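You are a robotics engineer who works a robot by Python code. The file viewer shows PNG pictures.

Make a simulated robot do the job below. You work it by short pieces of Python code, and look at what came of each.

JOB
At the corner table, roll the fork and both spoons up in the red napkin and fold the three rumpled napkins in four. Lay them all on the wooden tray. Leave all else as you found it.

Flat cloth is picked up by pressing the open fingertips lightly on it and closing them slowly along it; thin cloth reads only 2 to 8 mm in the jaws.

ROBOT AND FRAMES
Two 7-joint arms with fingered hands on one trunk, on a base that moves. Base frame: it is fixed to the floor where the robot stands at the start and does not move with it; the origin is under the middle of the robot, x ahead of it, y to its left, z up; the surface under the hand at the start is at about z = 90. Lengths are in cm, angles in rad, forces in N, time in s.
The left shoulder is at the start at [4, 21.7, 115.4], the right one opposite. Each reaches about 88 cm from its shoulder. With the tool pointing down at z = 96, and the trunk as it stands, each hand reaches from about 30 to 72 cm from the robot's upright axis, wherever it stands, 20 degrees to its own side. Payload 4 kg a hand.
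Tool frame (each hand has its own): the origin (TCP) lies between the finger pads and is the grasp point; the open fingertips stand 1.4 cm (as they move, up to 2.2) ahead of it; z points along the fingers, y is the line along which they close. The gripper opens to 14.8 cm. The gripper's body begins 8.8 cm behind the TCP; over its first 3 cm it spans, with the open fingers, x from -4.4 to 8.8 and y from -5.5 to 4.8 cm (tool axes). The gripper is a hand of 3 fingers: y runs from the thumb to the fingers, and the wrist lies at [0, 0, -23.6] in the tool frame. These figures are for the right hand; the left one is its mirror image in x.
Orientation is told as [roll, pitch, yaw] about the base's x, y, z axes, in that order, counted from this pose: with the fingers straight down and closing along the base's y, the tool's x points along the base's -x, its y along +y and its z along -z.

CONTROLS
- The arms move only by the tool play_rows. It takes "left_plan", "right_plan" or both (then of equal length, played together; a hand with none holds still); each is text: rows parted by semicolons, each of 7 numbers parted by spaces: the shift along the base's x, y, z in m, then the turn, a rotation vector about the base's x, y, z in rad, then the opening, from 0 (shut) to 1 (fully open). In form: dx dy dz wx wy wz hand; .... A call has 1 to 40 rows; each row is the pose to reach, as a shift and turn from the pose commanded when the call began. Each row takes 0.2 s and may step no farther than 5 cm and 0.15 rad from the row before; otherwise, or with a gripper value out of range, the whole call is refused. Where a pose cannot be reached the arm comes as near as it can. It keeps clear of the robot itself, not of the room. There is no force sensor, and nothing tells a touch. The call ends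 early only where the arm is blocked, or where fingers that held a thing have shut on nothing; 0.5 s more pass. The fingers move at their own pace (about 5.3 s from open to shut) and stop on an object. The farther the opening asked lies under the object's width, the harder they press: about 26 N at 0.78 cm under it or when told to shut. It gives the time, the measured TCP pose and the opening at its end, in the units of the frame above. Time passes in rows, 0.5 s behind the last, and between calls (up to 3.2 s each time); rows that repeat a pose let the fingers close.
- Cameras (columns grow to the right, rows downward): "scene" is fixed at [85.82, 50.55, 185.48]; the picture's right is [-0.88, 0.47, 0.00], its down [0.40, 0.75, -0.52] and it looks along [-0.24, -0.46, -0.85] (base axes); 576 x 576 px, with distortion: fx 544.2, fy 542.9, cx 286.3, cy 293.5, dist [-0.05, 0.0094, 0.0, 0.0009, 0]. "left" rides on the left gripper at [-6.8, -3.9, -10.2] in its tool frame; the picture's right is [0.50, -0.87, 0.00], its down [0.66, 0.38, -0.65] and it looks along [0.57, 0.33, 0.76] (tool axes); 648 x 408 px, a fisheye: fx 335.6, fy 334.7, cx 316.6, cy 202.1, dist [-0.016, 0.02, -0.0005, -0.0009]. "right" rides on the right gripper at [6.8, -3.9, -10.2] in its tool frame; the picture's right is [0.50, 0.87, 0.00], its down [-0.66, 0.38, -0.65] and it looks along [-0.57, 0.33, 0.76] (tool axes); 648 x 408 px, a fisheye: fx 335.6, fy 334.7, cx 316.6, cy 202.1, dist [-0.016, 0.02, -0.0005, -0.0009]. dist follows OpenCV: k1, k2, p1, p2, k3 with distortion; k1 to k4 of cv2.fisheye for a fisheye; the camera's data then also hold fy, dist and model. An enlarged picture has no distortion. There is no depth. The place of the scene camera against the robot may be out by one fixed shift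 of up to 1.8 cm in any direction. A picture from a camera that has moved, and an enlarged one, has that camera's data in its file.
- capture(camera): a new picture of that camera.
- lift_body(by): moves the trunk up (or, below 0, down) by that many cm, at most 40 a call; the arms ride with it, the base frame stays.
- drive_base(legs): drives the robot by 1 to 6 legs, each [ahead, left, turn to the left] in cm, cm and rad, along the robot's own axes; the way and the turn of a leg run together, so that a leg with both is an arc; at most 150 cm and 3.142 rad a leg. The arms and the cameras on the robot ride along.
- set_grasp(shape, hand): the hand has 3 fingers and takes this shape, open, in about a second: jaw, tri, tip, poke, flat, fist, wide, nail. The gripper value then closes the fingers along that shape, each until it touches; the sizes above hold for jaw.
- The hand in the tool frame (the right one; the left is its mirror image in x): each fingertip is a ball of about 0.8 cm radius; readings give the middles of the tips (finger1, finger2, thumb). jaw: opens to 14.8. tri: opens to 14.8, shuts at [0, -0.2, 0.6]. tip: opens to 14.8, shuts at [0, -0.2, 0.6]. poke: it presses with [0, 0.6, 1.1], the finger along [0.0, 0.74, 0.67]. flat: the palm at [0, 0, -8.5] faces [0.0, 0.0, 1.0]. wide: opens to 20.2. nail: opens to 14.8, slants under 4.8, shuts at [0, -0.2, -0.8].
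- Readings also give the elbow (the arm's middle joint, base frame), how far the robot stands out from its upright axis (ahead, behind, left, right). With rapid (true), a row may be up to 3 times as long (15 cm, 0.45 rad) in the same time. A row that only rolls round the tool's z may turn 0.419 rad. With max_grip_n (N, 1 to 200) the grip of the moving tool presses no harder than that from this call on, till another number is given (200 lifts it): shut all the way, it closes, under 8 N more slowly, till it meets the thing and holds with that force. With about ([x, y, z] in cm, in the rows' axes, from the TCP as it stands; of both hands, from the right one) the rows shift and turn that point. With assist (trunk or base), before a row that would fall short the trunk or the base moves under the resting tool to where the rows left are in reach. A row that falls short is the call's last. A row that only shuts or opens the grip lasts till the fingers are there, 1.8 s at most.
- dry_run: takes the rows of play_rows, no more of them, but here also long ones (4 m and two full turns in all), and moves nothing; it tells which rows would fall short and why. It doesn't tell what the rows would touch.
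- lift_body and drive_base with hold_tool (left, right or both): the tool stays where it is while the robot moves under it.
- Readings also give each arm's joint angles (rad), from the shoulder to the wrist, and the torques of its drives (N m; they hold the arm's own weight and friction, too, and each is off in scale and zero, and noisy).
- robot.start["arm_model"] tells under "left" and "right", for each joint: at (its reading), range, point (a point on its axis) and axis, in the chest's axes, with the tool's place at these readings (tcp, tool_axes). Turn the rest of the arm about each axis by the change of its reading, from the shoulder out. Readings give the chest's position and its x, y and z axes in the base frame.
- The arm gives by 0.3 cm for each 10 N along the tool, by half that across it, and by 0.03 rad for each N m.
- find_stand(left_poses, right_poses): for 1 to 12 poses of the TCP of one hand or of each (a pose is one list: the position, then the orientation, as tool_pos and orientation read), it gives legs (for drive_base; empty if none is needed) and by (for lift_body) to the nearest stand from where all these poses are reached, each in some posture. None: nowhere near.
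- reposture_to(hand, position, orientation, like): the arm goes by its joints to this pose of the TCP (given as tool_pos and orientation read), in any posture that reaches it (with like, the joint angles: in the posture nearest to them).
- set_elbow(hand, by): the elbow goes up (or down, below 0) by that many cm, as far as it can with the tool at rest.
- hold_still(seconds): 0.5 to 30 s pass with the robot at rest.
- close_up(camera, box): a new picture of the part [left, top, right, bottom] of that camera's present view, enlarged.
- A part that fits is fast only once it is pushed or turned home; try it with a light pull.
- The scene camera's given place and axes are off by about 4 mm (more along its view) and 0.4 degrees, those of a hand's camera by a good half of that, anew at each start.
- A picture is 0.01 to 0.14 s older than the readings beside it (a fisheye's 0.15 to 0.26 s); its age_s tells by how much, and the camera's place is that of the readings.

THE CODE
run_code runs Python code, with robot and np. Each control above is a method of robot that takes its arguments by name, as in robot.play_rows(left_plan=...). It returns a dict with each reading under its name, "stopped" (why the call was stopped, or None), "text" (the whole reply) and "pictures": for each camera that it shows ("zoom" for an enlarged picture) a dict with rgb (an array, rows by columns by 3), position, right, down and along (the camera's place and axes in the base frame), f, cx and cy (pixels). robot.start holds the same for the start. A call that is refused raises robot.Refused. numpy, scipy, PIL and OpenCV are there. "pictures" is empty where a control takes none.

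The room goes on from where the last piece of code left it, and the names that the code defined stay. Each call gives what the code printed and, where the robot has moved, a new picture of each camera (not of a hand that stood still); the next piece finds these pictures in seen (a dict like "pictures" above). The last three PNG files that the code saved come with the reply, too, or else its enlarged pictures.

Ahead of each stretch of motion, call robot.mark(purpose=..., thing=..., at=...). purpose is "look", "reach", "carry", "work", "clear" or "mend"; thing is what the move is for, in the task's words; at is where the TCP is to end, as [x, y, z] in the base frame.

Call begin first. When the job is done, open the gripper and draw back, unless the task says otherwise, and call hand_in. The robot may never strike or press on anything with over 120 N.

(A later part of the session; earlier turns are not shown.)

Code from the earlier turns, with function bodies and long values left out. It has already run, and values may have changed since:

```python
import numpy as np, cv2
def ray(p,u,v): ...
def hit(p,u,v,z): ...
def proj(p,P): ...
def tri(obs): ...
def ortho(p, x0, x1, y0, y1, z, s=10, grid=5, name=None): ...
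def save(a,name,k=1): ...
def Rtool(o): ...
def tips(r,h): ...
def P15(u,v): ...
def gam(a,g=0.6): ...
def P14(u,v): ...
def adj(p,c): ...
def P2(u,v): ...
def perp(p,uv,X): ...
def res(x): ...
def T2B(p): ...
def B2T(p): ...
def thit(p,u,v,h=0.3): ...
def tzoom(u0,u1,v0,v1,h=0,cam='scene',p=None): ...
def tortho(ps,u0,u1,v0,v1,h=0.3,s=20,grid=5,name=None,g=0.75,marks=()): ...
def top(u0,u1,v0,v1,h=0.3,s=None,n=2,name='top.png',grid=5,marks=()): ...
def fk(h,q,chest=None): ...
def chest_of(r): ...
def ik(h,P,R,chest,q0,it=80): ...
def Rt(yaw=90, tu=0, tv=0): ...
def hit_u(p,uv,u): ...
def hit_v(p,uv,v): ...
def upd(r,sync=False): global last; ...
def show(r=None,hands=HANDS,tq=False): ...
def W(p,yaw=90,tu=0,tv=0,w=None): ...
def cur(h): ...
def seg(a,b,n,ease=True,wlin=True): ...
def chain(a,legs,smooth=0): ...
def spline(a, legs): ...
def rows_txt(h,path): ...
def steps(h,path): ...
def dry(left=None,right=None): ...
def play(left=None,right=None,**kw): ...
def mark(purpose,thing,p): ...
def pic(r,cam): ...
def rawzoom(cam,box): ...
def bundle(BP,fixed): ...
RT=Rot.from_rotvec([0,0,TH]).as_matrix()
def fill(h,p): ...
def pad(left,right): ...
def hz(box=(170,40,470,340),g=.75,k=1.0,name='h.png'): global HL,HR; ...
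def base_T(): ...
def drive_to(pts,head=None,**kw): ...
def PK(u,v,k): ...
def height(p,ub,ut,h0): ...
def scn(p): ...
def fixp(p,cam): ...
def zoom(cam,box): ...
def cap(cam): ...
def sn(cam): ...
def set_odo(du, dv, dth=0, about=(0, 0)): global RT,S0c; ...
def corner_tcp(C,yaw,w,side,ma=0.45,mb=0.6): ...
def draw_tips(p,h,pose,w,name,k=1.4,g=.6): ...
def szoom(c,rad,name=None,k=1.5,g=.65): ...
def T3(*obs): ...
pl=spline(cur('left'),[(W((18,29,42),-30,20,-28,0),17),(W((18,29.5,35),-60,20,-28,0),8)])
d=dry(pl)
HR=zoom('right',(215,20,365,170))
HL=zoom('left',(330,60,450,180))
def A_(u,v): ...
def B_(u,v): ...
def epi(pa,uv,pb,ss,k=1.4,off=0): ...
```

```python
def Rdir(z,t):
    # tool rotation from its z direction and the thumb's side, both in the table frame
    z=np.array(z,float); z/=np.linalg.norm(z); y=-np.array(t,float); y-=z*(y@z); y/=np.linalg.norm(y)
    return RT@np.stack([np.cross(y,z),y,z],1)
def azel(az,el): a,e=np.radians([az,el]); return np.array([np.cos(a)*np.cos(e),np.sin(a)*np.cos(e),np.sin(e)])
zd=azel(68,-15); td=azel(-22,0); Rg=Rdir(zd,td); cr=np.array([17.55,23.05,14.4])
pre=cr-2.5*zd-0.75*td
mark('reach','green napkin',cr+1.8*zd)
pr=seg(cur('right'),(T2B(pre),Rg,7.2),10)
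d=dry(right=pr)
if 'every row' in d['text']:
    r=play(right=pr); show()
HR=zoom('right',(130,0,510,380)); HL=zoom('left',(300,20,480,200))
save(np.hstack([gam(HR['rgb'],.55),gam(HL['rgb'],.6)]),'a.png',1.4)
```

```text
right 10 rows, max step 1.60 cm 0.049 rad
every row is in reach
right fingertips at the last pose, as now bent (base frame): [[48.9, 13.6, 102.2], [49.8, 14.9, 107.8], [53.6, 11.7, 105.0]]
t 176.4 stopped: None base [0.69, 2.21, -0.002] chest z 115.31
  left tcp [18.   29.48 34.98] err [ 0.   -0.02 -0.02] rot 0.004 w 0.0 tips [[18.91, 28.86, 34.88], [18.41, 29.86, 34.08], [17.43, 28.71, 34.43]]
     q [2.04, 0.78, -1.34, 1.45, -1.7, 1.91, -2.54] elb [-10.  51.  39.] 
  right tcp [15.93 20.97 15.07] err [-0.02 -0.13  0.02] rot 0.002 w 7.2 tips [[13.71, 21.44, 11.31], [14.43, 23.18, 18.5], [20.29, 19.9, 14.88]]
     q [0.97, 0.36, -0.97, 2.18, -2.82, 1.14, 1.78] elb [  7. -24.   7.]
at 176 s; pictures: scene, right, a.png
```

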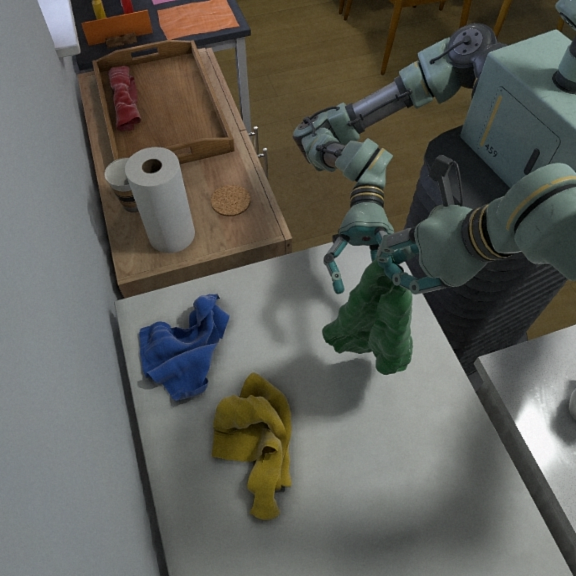

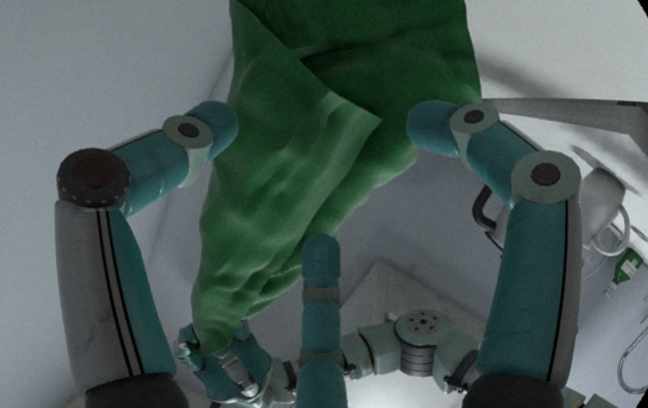

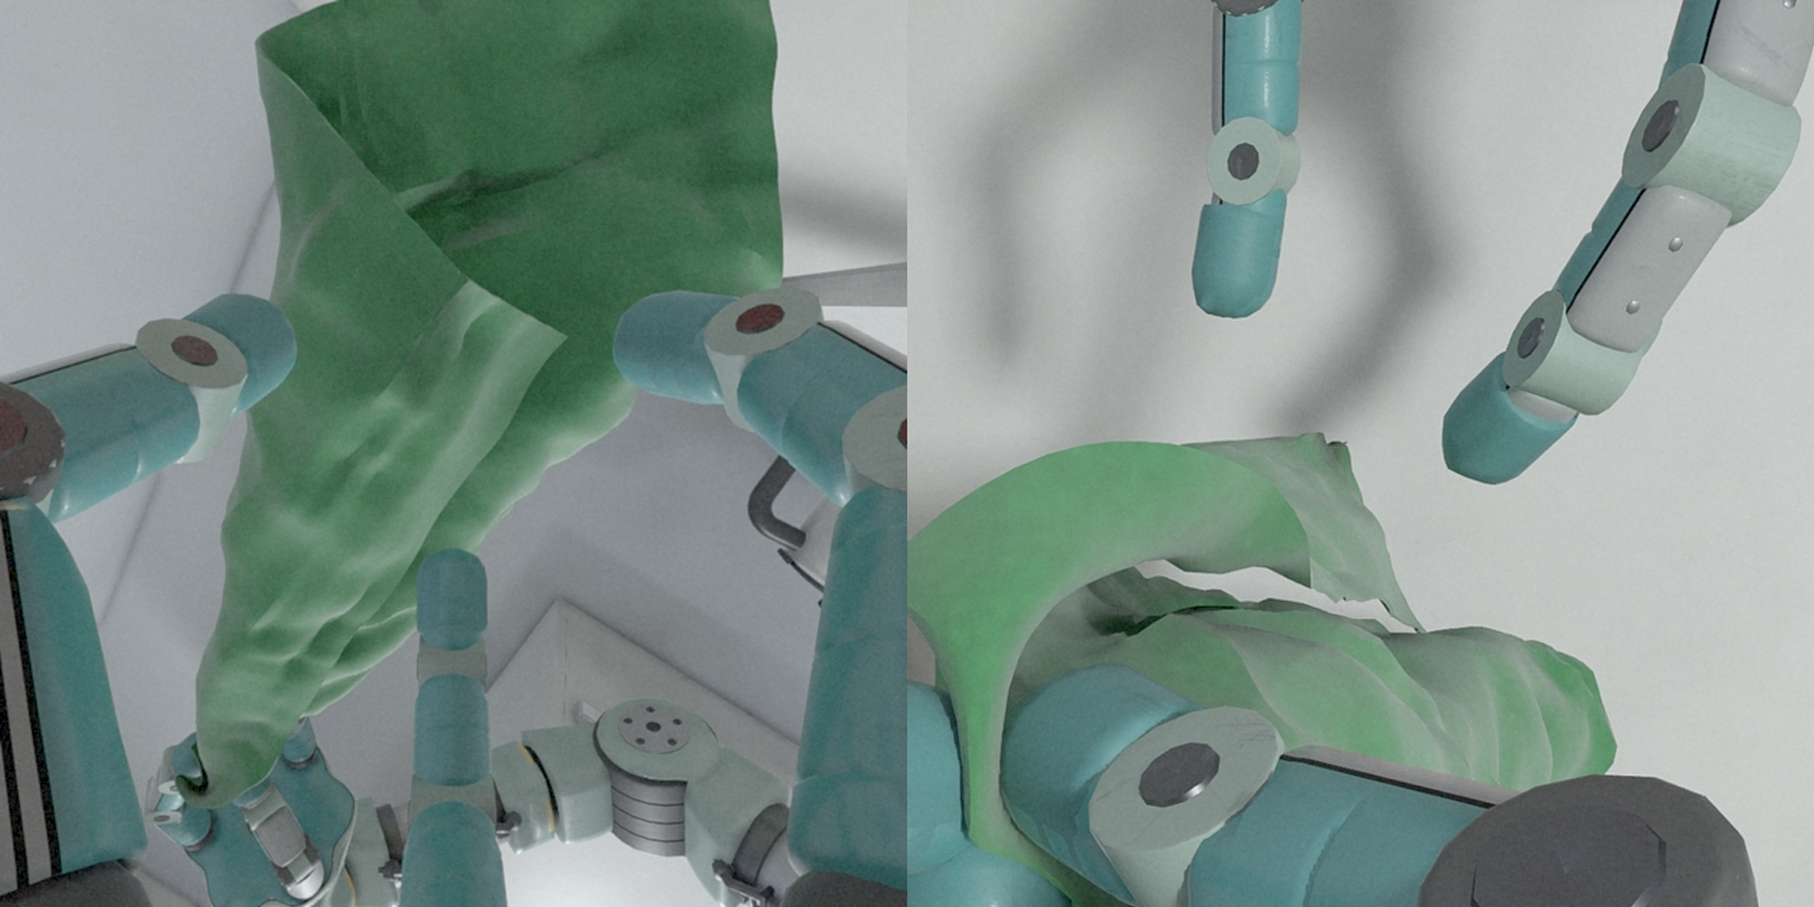

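```python
g1=cr+2.0*zd-0.8*td; g2=cr+2.6*zd-0.3*td
pr=seg(cur('right'),(T2B(g1),Rg,7.0),5)
pr+=seg(pr[-1],(T2B(g2),Rg,0),8,False,False)
r=play(right=pr+[pr[-1]]*6,max_grip_n=7); show(); print(r['right_fingertips'])
HR=zoom('right',(130,0,510,380)); HL=zoom('left',(300,20,480,200))
save(np.hstack([gam(HR['rgb'],.55),gam(HL['rgb'],.6)]),'a.png',1.4)
```

```text
t 184.1 stopped: None base [0.69, 2.21, -0.002] chest z 115.26
  left tcp [18.07 29.46 35.02] err [ 0.07 -0.04  0.02] rot 0.004 w 0.0 tips [[18.97, 28.84, 34.92], [18.47, 29.84, 34.12], [17.49, 28.69, 34.47]]
     q [2.04, 0.78, -1.34, 1.44, -1.71, 1.92, -2.54] elb [-10.  51.  39.] 
  right tcp [18.18 25.36 13.72] err [-0.03 -0.13 -0.01] rot 0.001 w 0.0 tips [[17.81, 26.05, 13.07], [18.1, 26.38, 14.19], [19.35, 25.7, 13.46]]
     q [0.98, 0.26, -1.0, 2.0, -2.82, 1.06, 1.75] elb [  8. -20.   7.] 
[[0.5, 0.6, 0.65], [-0.69, 0.46, 0.76], [0.06, -0.96, 0.79]]
at 184 s; pictures: scene, right, a.png
```

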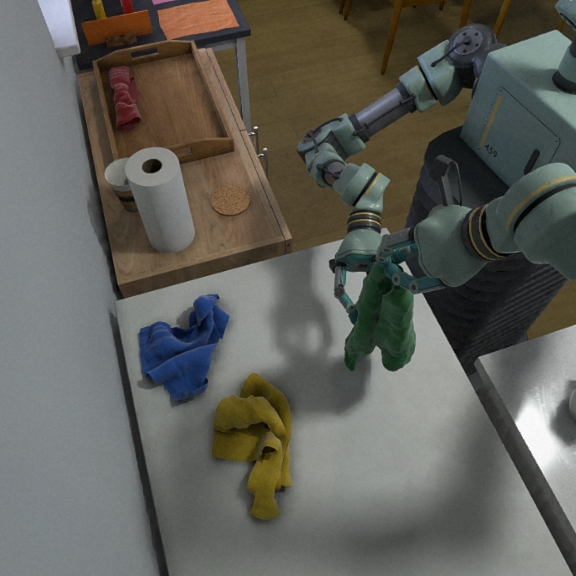

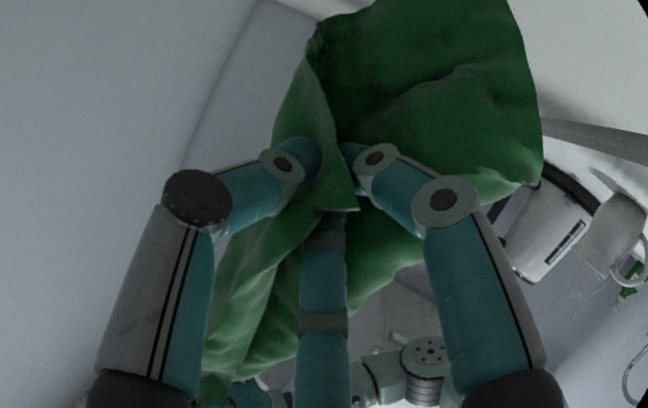

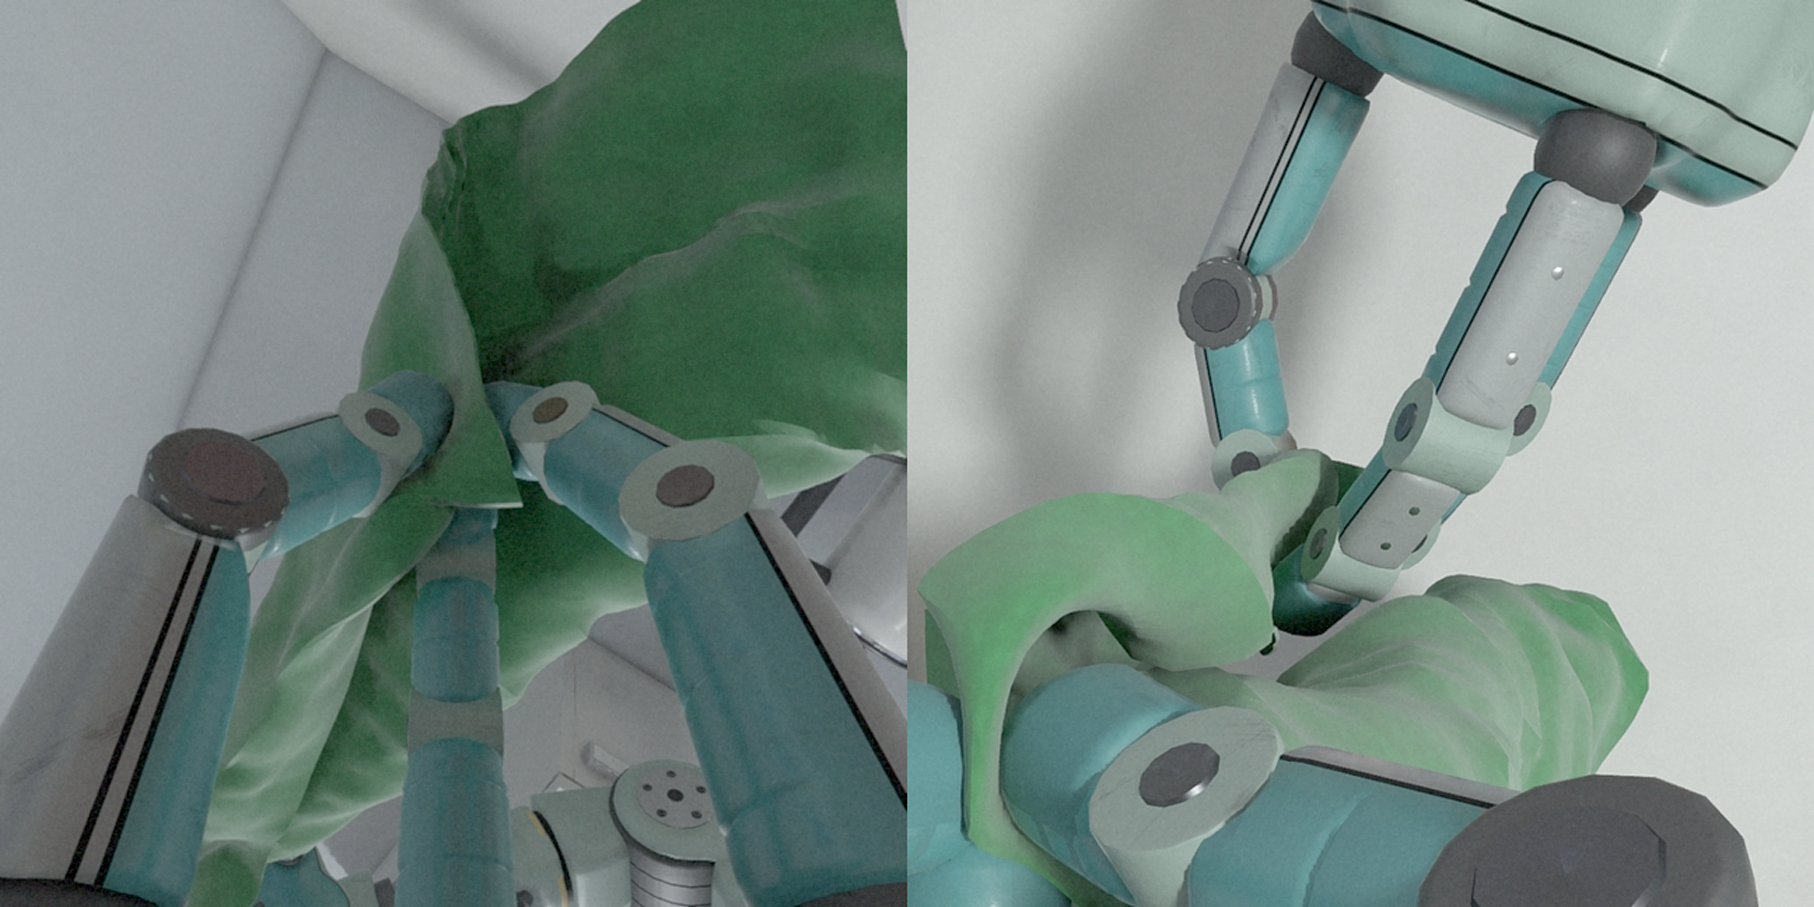

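```python
mark('work','green napkin',(12,8.2,32))
pl=spline(cur('left'),[(W((16,30,35),-35,12,-28,0),7),(W((12,30,32),0,0,-28,0),10)])
pr=spline(cur('right'),[(W((16.5,16.5,19),90,12,60,0),7),(W((14,10,26),90,5,44,0),5),(W((12,8.2,32),90,0,30,0),5)])
print(np.round([np.linalg.norm(a[0]-b[0]) for a,b in zip(pl,pr)],1))
d=dry(pl,pr)
if 'every row' in d['text']:
    r=play(pl,pr); show()
SZ=szoom((12,19,19),20,'a.png')
hz((100,0,540,408),g=.6)
```

```text
[21.5 21.4 21.2 21.1 21.  20.9 20.9 21.  21.1 21.3 21.5 21.6 21.5 21.6 21.7 21.8 21.8]
left 17 rows, max step 0.66 cm 0.070 rad
right 17 rows, max step 2.19 cm 0.061 rad
every row is in reach
left fingertips at the last pose, as now bent (base frame): [[48.7, 22.4, 121.4], [47.5, 22.6, 121.3], [47.8, 21.2, 122.1]]
right fingertips at the last pose, as now bent (base frame): [[43.9, 0.9, 121.3], [44.2, 1.9, 121.8], [45.5, 1.1, 121.4]]
t 188.4 stopped: None base [0.69, 2.21, -0.002] chest z 115.27
  left tcp [12.06 29.93 32.01] err [ 0.06 -0.07  0.01] rot 0.006 w 0.0 tips [[12.65, 30.12, 31.23], [11.44, 30.04, 31.16], [12.09, 28.83, 31.89]]
     q [2.06, 0.77, -1.44, 1.41, -1.66, 2.23, -1.64] elb [-10.  51.  39.] 
  right tcp [11.99  8.11 32.08] err [-0.01 -0.09  0.08] rot 0.007 w 0.0 tips [[11.45, 8.07, 31.21], [11.51, 8.93, 31.68], [12.95, 8.46, 31.37]]
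     q [1.93, 0.48, -1.14, 1.72, -1.72, 1.87, 1.0] elb [  9. -28.  38.]
at 190 s; pictures: scene, right, left, a.png, h.png
```

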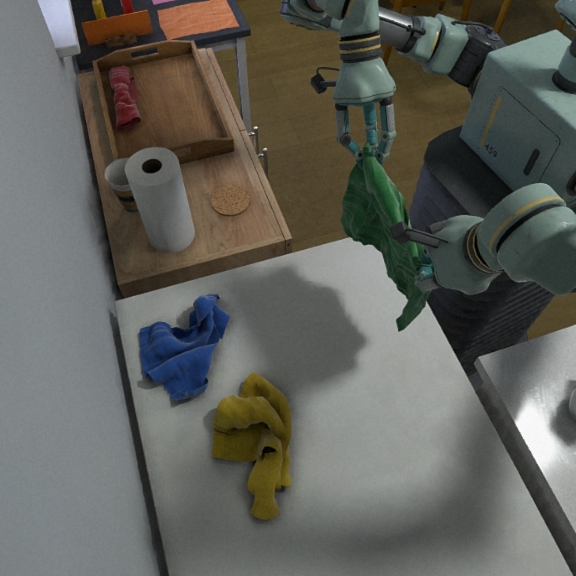

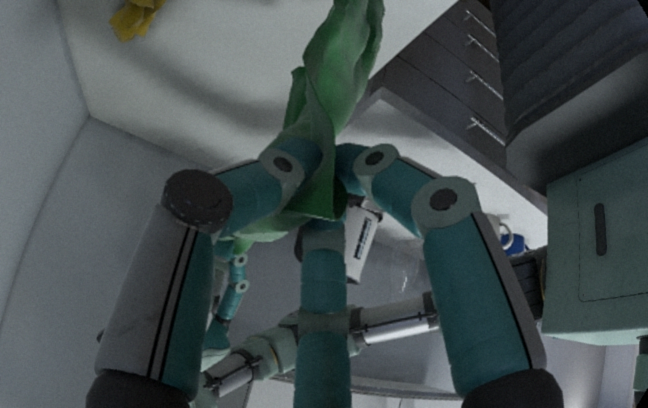

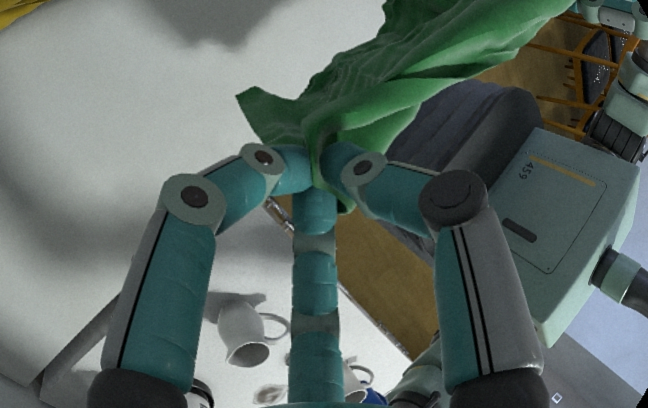

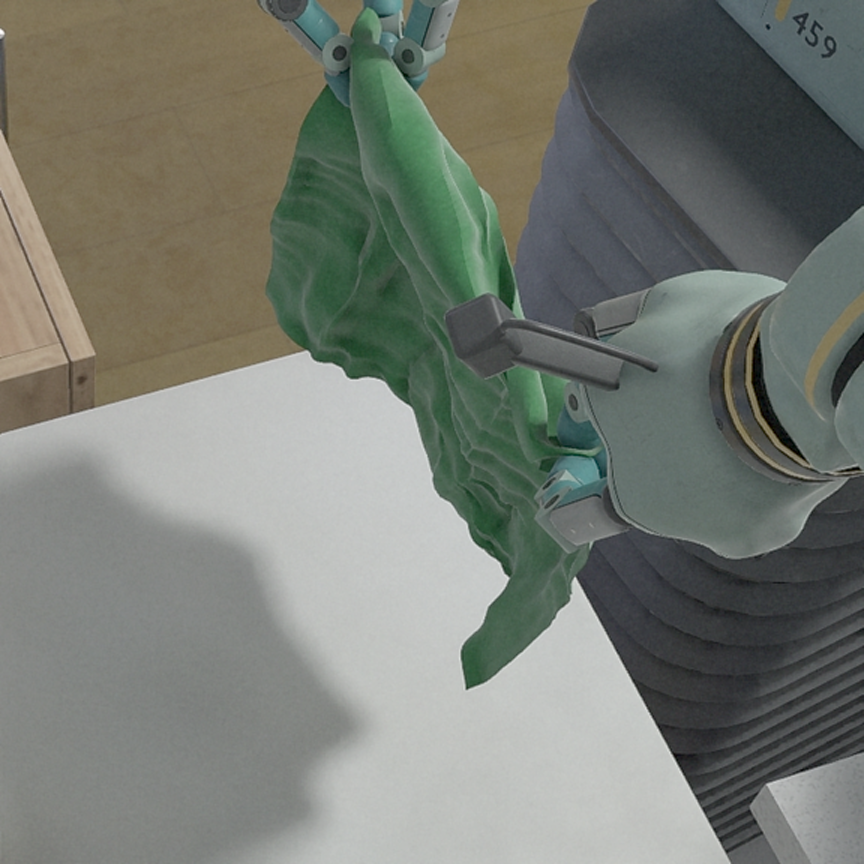

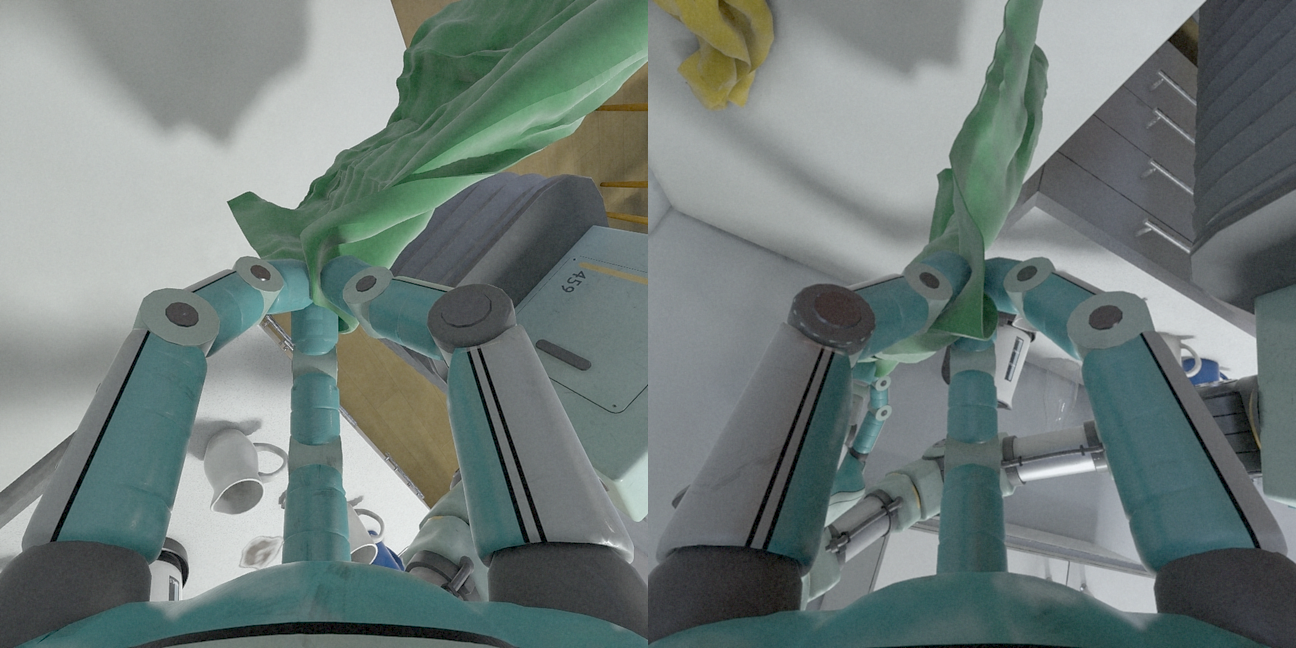

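```python
mark('work','green napkin',(30,6,2))
def both(pts,vl,vr,yl=90,yr=90):
    L=[(W((u,vl,h),yl,tu,-tv,w),n) for u,h,tu,tv,w,n in pts]; R=[(W((u,vr,h),yr,tu,tv,w),n) for u,h,tu,tv,w,n in pts]
    return spline(cur('left'),L),spline(cur('right'),R)
pl,pr=both([(-2.5,30,-14,28,0,7),(-3.5,15,-18,20,0,7),(3,9,-10,14,0,5),(16,5,-5,8,0,7),(29.5,2.6,0,3,0,8)],28.2,6.0,0,90)
d=dry(pl,pr)
```

```text
left 34 rows, max step 3.03 cm 0.035 rad
right 34 rows, max step 3.04 cm 0.035 rad
every row is in reach
left fingertips at the last pose, as now bent (base frame): [[65.7, 18.1, 92.1], [64.5, 18.3, 92.0], [64.9, 16.8, 92.2]]
right fingertips at the last pose, as now bent (base frame): [[60.9, -4.5, 92.0], [61.1, -3.4, 91.9], [62.3, -4.2, 91.9]]
at 190 s; pictures: scene
```

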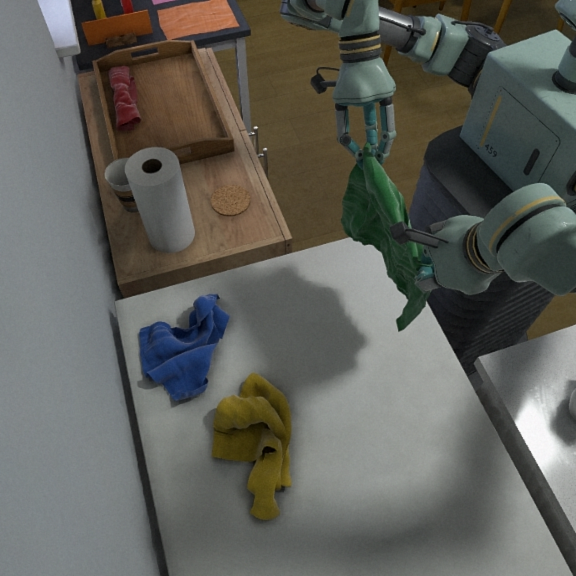

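```python
def both(pts,yl=90,yr=90):
    L=[(W((u,vc+half,h),yl,tu,-tv,w),n) for u,vc,half,h,tu,tv,w,n in pts]; R=[(W((u,vc-half,h),yr,tu,tv,w),n) for u,vc,half,h,tu,tv,w,n in pts]
    return spline(cur('left'),L),spline(cur('right'),R)
pl,pr=both([(-2.5,17.3,11,30,-14,28,0,7),(-3.5,17,11.1,15,-18,20,0,7),(3,17,11.1,9,-10,14,0,5),(16,17.5,11.2,5,-5,8,0,7),(28.5,18.2,11.2,2.6,0,3,0,8)],0,90)
r=play(pl,pr); show()
ps,_=top(-3,36,-2,37,h=.5,n=1,s=26,grid=2)
hz((100,0,540,408),g=.6)
```

```text
t 197.1 stopped: None base [0.69, 2.21, -0.002] chest z 115.27
  left tcp [28.55 29.27  2.63] err [ 0.05 -0.13  0.03] rot 0.005 w 0.0 tips [[29.15, 29.77, 2.01], [27.94, 29.73, 1.9], [28.58, 28.32, 2.06]]
     q [1.65, 0.39, -1.7, 1.04, -1.98, 1.8, -1.65] elb [ 2. 41. 28.] 
  right tcp [28.51  6.86  2.69] err [ 0.01 -0.14  0.09] rot 0.006 w 0.0 tips [[27.97, 6.42, 1.94], [28.03, 7.4, 1.96], [29.47, 6.84, 1.9]]
     q [1.66, 0.23, -1.7, 1.18, -1.96, 1.75, 0.57] elb [ 13. -18.  28.]
at 197 s; pictures: scene, right, left, top.png, h.png
```

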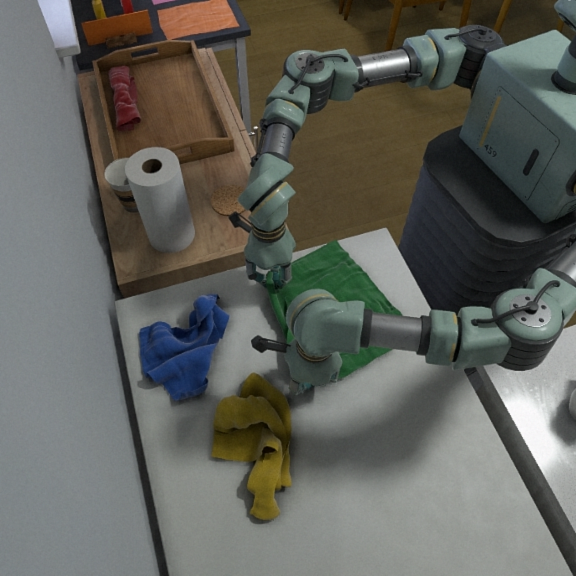

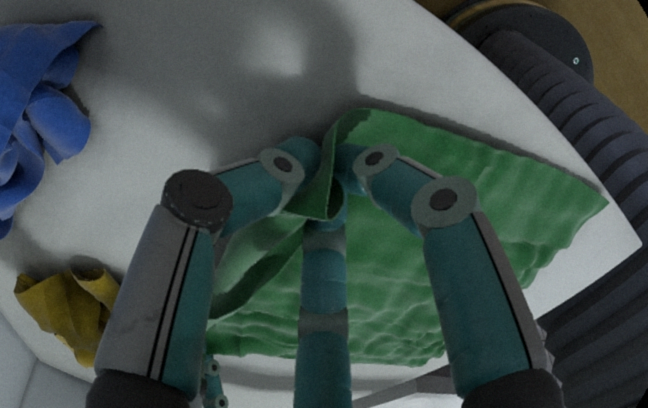

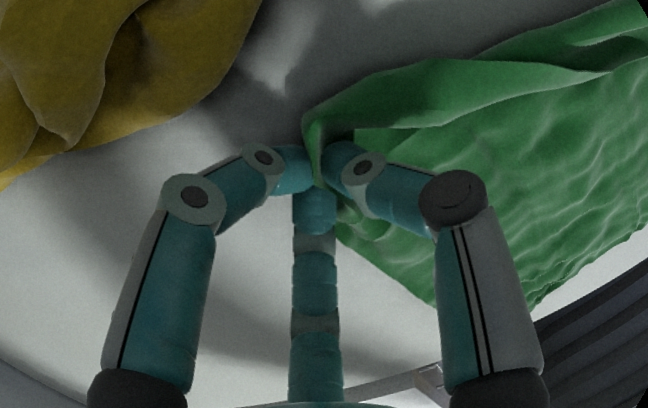

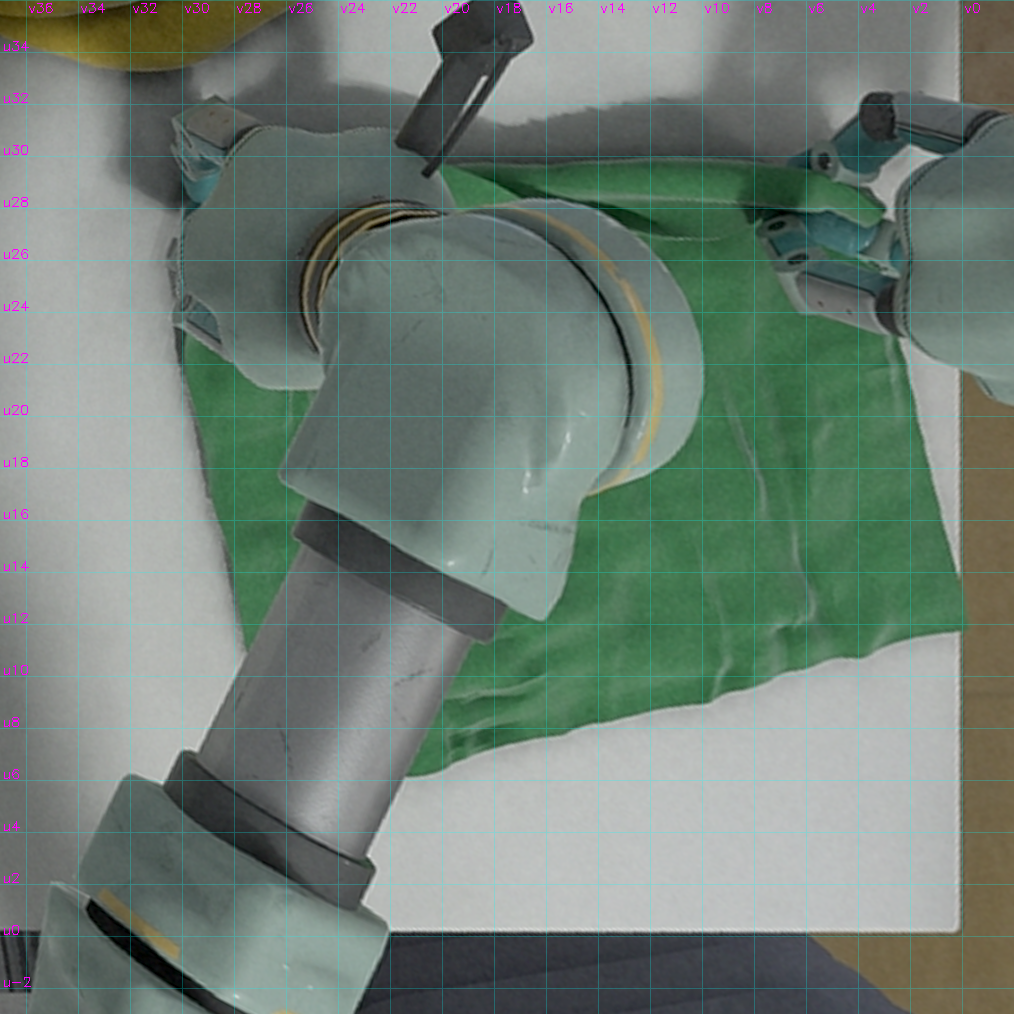

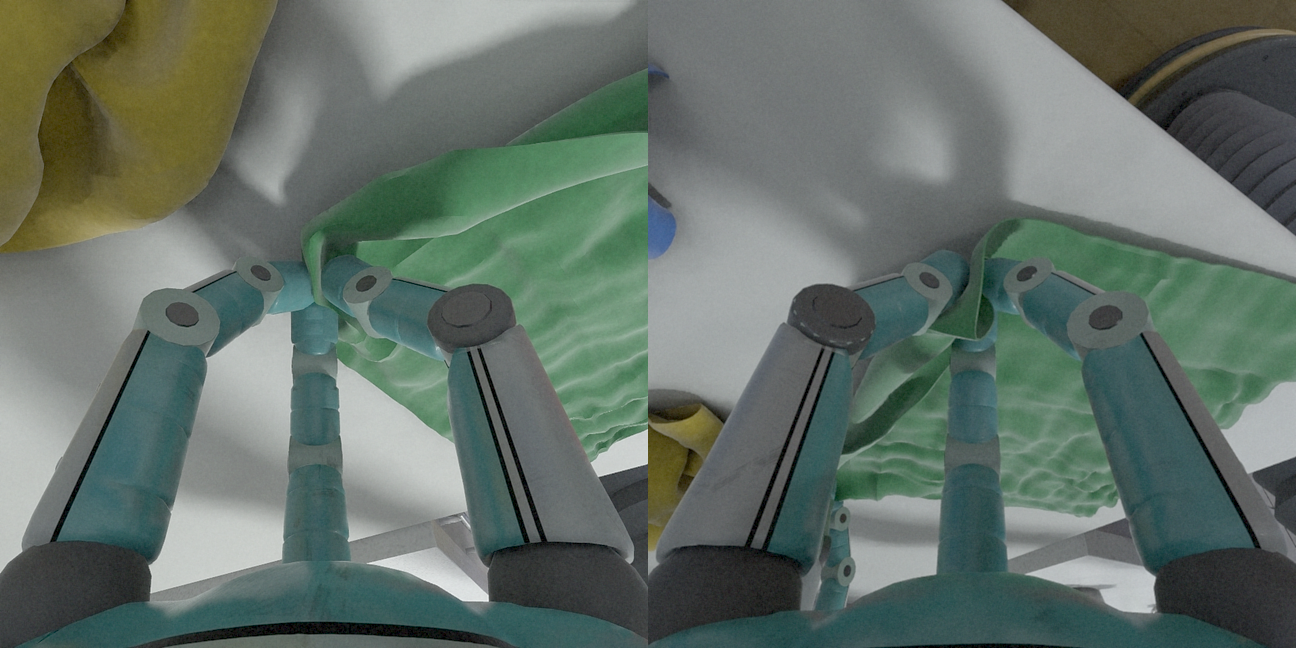

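```python
mark('clear','green napkin',(28,29,7))
r=play([W((28.5,29.4,2.3),0,0,-3,0),W((28.5,29.4,2.3),0,0,-3,4.2)],[W((28.7,7,2.5),90,0,3,0),W((28.7,7,2.5),90,0,3,4.2)])
mark('reach','green napkin',(8.5,24.5,5))
pl=spline(cur('left'),[(W((28,29.5,7),5,0,-3,4.2),3),(W((9,27,8.5),102,0,-10,4.2),14)])
pr=spline(cur('right'),[(W((29.5,7,7.5),90,0,3,4.2),3),(W((13,3,6),102,0,3,4.2),14)])
r=play(pl,pr); show()
ps,_=top(0,39,-2,37,h=.3,n=1,s=26,grid=2)
hz((100,0,540,408),g=.6)
```

```text
t 202.4 stopped: None base [0.69, 2.21, -0.002] chest z 115.15
  left tcp [ 9.04 26.88  8.47] err [ 0.04 -0.12 -0.03] rot 0.005 w 4.29 tips [[7.05, 28.89, 7.5], [8.1, 24.06, 8.39], [11.9, 27.33, 7.7]]
     q [1.54, 0.8, -1.29, 2.0, -2.08, 2.04, 0.58] elb [-8. 53. 25.] 
  right tcp [12.96  2.85  6.01] err [-0.04 -0.15  0.01] rot 0.006 w 4.29 tips [[12.03, 0.1, 5.27], [10.96, 5.02, 5.55], [15.82, 3.44, 5.47]]
     q [1.72, 0.46, -1.61, 1.96, -2.0, 1.79, 0.88] elb [ 12. -27.  30.]
at 202 s; pictures: scene, right, left, top.png, h.png
```

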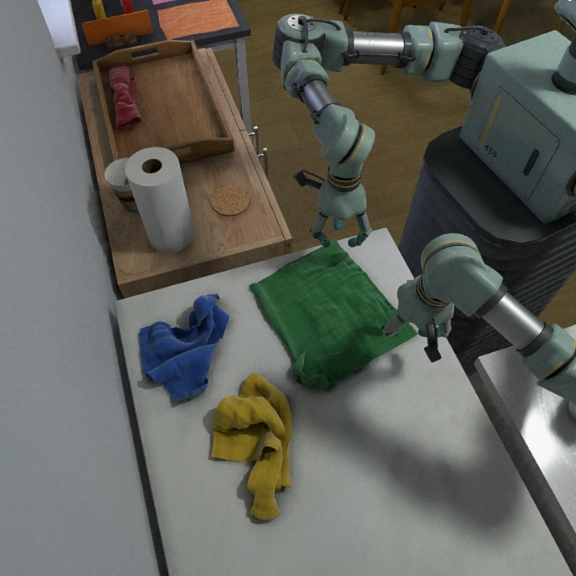

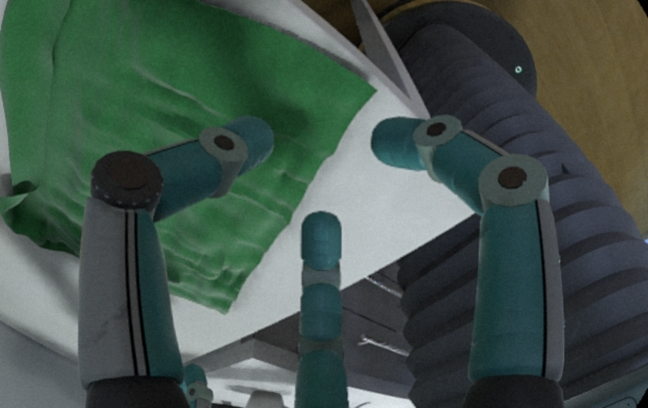

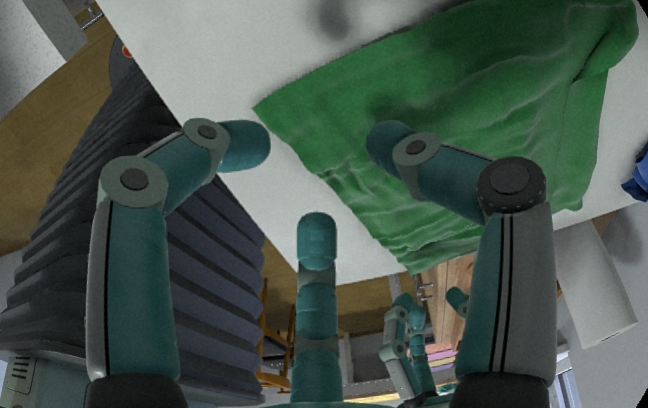

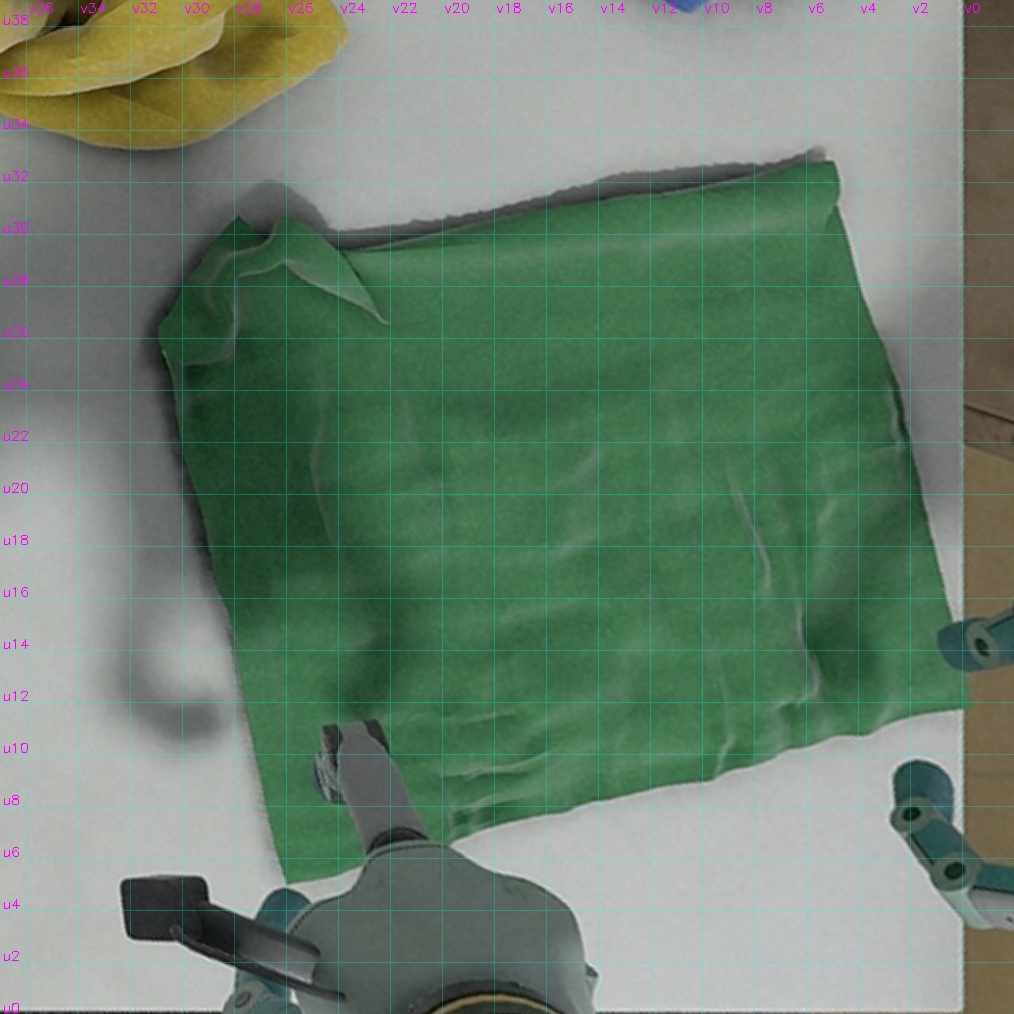

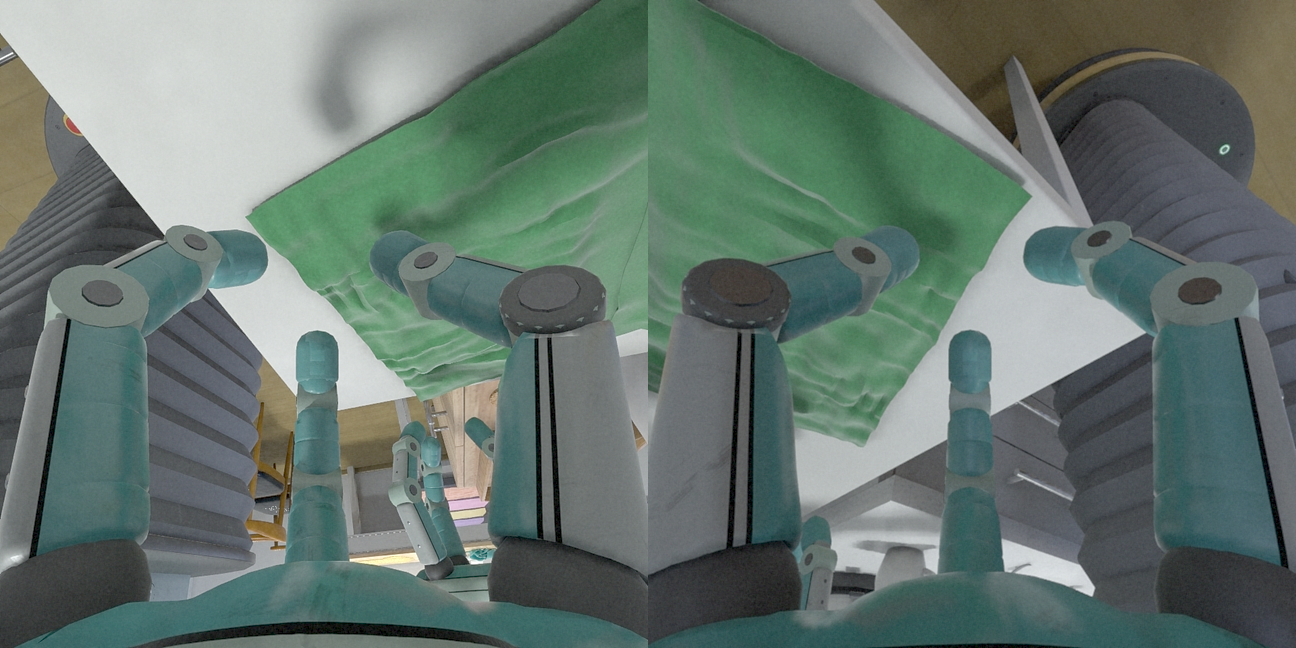

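```python
print(thit(HL,247,216,.3),thit(HR,1032-648,196,.3))
def pinch2(Cl,Cr,w=3.7,ma=0.5,mbl=0.7,mbr=0.7,yl=None,yr=None,n=7,press=1.2,look=True):
    d=np.array(Cr[:2])-np.array(Cl[:2]); yaw=90+np.degrees(np.arctan2(d[0],-d[1])); e=d/np.linalg.norm(d)
    yl=yl or yaw; yr=yr or yaw
    gl=corner_tcp(Cl,yl,w,1,ma,mbl); gr=corner_tcp(Cr,yr,w,-1,ma,mbr); print('yaw',yaw,gl,gr)
    mark('reach',THING,(*gl,press))
    pl=spline(cur('left'),[(W((*gl,3.6),yl,0,0,w),n-3),(W((*gl,press),yl,0,0,w),4)])
    pr=spline(cur('right'),[(W((*gr,3.6),yr,0,0,w),n-3),(W((*gr,press),yr,0,0,w),4)])
    r=play(pl,pr); show(tq=True)
    if look: hz(name='h0.png',g=.6)
    return gl,gr,yl,yr,e
def shut2(gl,gr,yl,yr,e,press=1.2,inw=1.3,fwd=(0,0)):
    a=gl+e*inw+fwd; b=gr-e*inw+fwd
    pl=seg(cur('left'),W((*a,press),yl,0,0,0),4,False,False); pr=seg(cur('right'),W((*b,press),yr,0,0,0),4,False,False)
    r=play(pl+[pl[-1]]*3,pr+[pr[-1]]*3,max_grip_n=7); show(); hz(g=.6)
THING='green napkin'
G=pinch2((5.0,26.0),(11.75,-0.2),w=3.7,ma=.55,mbl=.8,mbr=1.0)
shut2(*G)
```

```text
[ 5.22110913 26.14928827  0.3       ] [11.83352498  0.10064298  0.3       ]
yaw 104.44714295513606 [ 7.5878457  23.47075394] [12.74367524  3.45849703]
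t 204.5 stopped: None base [0.69, 2.21, -0.002] chest z 115.16
  left tcp [ 7.57 23.29  1.45] err [-0.02 -0.18  0.25] rot 0.004 w 3.6 tips [[5.77, 25.19, 0.84], [6.88, 20.91, 0.84], [10.01, 23.91, 0.9]]
     q [1.47, 0.66, -1.44, 2.1, -2.3, 2.06, 0.84] elb [-4. 49. 23.] ('tq', [14.08, -0.51, 5.51, 0.2, -0.13, -0.18, -0.09])
  right tcp [12.64  3.27  1.46] err [-0.1  -0.19  0.26] rot 0.008 w 3.63 tips [[11.94, 0.71, 0.83], [10.73, 5.21, 0.89], [15.15, 3.89, 0.87]]
     q [1.66, 0.42, -1.69, 1.94, -2.07, 1.76, 0.88] elb [ 12. -25.  28.] ('tq', [11.29, -0.56, 6.76, -0.64, -0.28, -0.41, -0.07])
t 206.6 stopped: None base [0.69, 2.21, -0.002] chest z 115.16
  left tcp [ 7.97 22.    1.56] err [ 0.05 -0.21  0.36] rot 0.005 w 0.0 tips [[6.97, 22.88, 0.92], [7.56, 21.11, 0.88], [8.8, 22.13, 0.82]]
     q [1.47, 0.62, -1.44, 2.09, -2.3, 2.06, 0.86] elb [-3. 48. 23.] 
  right tcp [12.41  4.55  1.59] err [-0.01 -0.17  0.39] rot 0.01 w 0.0 tips [[12.08, 3.46, 0.95], [11.71, 5.19, 0.87], [13.07, 4.75, 0.9]]
     q [1.66, 0.38, -1.68, 1.92, -2.07, 1.76, 0.9] elb [ 12. -24.  28.]
at 207 s; pictures: scene, right, left, h0.png, h.png
```

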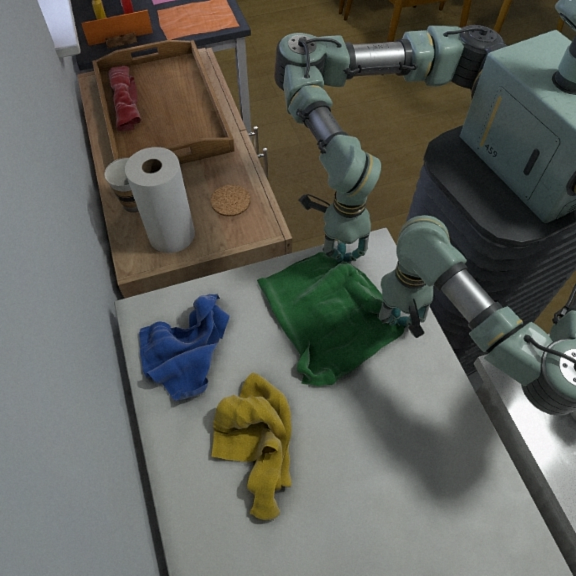

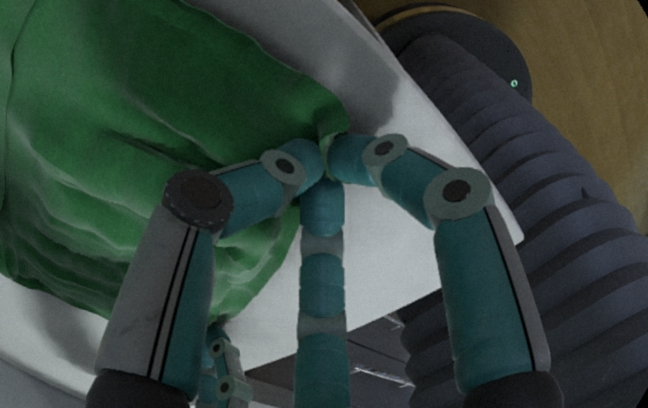

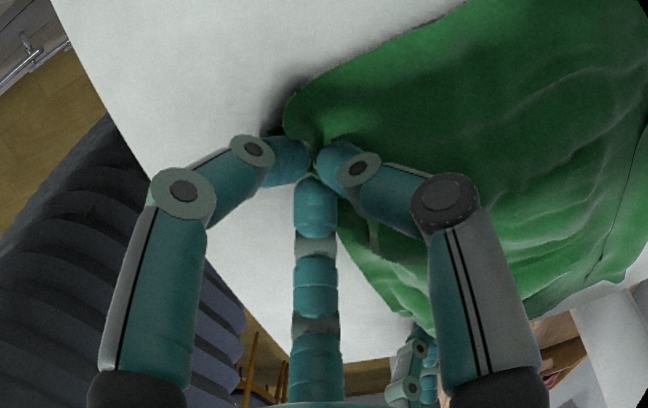

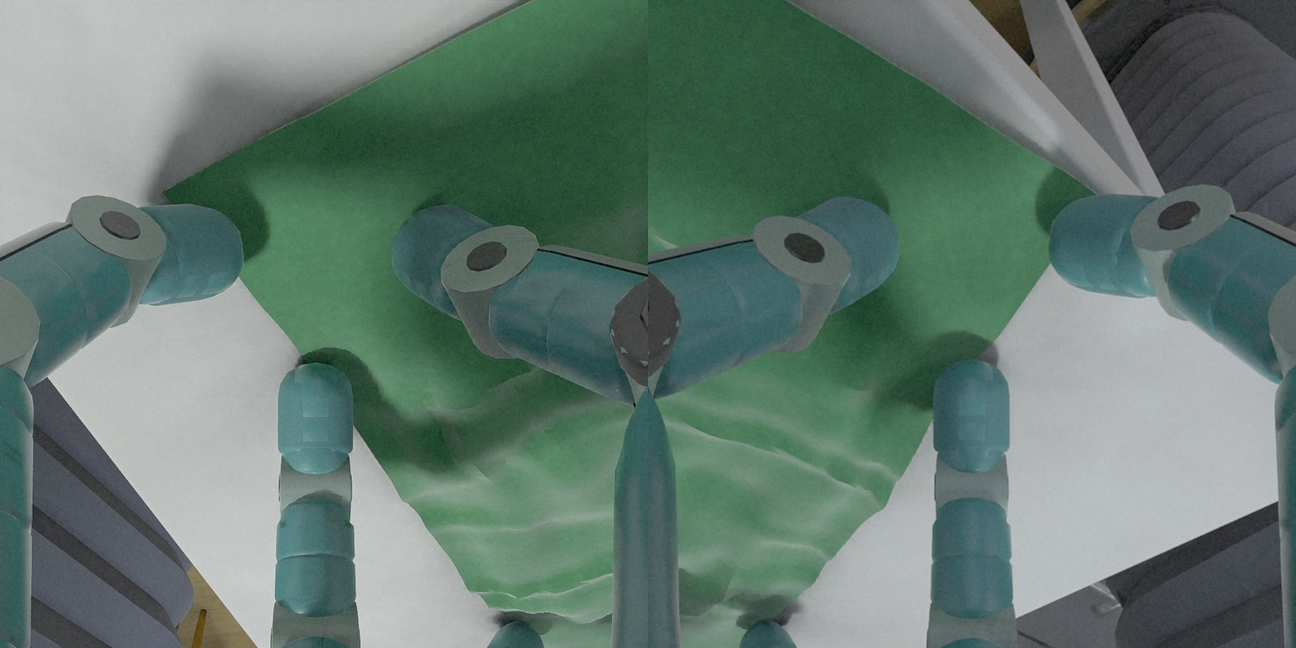

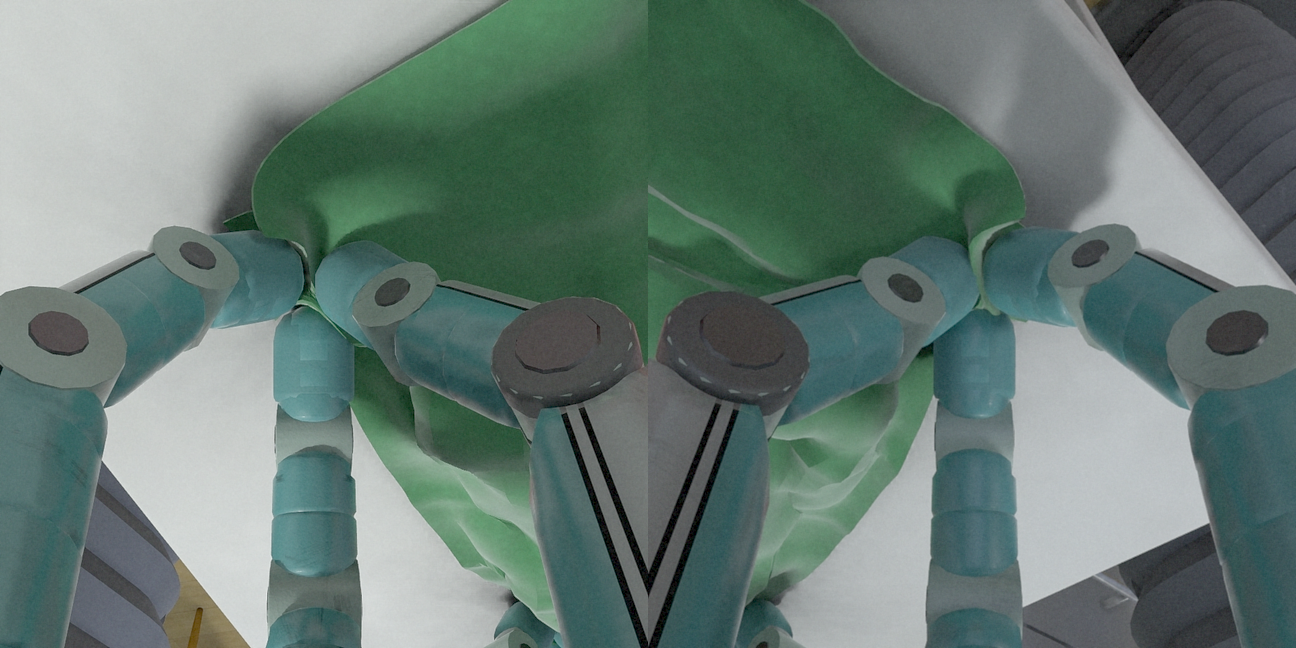

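```python
mark('work','green napkin',(6,26.5,31))
pl=spline(cur('left'),[(W((9,23.5,9),100,0,-6,0),5),(W((9,26,22),93,-4,-18,0),6),(W((5,26.6,31),90,-10,-28,0),6)])
pr=spline(cur('right'),[(W((12,5.2,9),100,0,6,0),5),(W((10,7.2,22),93,-4,18,0),6),(W((5,7.5,31),90,-10,28,0),6)])
r=play(pl,pr); show()
SZ=szoom((6,17,17),19,'a.png')
hz((100,0,540,408),g=.6)
```

```text
t 211.3 stopped: None base [0.69, 2.21, -0.002] chest z 115.2
  left tcp [ 5.05 26.5  31.01] err [ 0.05 -0.1   0.01] rot 0.006 w 0.0 tips [[4.22, 27.06, 29.99], [4.36, 25.54, 30.88], [5.69, 26.13, 30.28]]
     q [1.9, 0.78, -1.18, 1.62, -1.69, 2.4, 0.13] elb [-9. 52. 35.] 
  right tcp [ 4.95  7.37 31.11] err [-0.05 -0.13  0.11] rot 0.004 w 0.0 tips [[4.22, 6.83, 30.14], [4.33, 8.37, 30.98], [5.45, 7.71, 30.47]]
     q [1.91, 0.48, -1.1, 1.84, -1.56, 1.87, 1.15] elb [  9. -28.  38.]
at 213 s; pictures: scene, right, left, a.png, h.png
```

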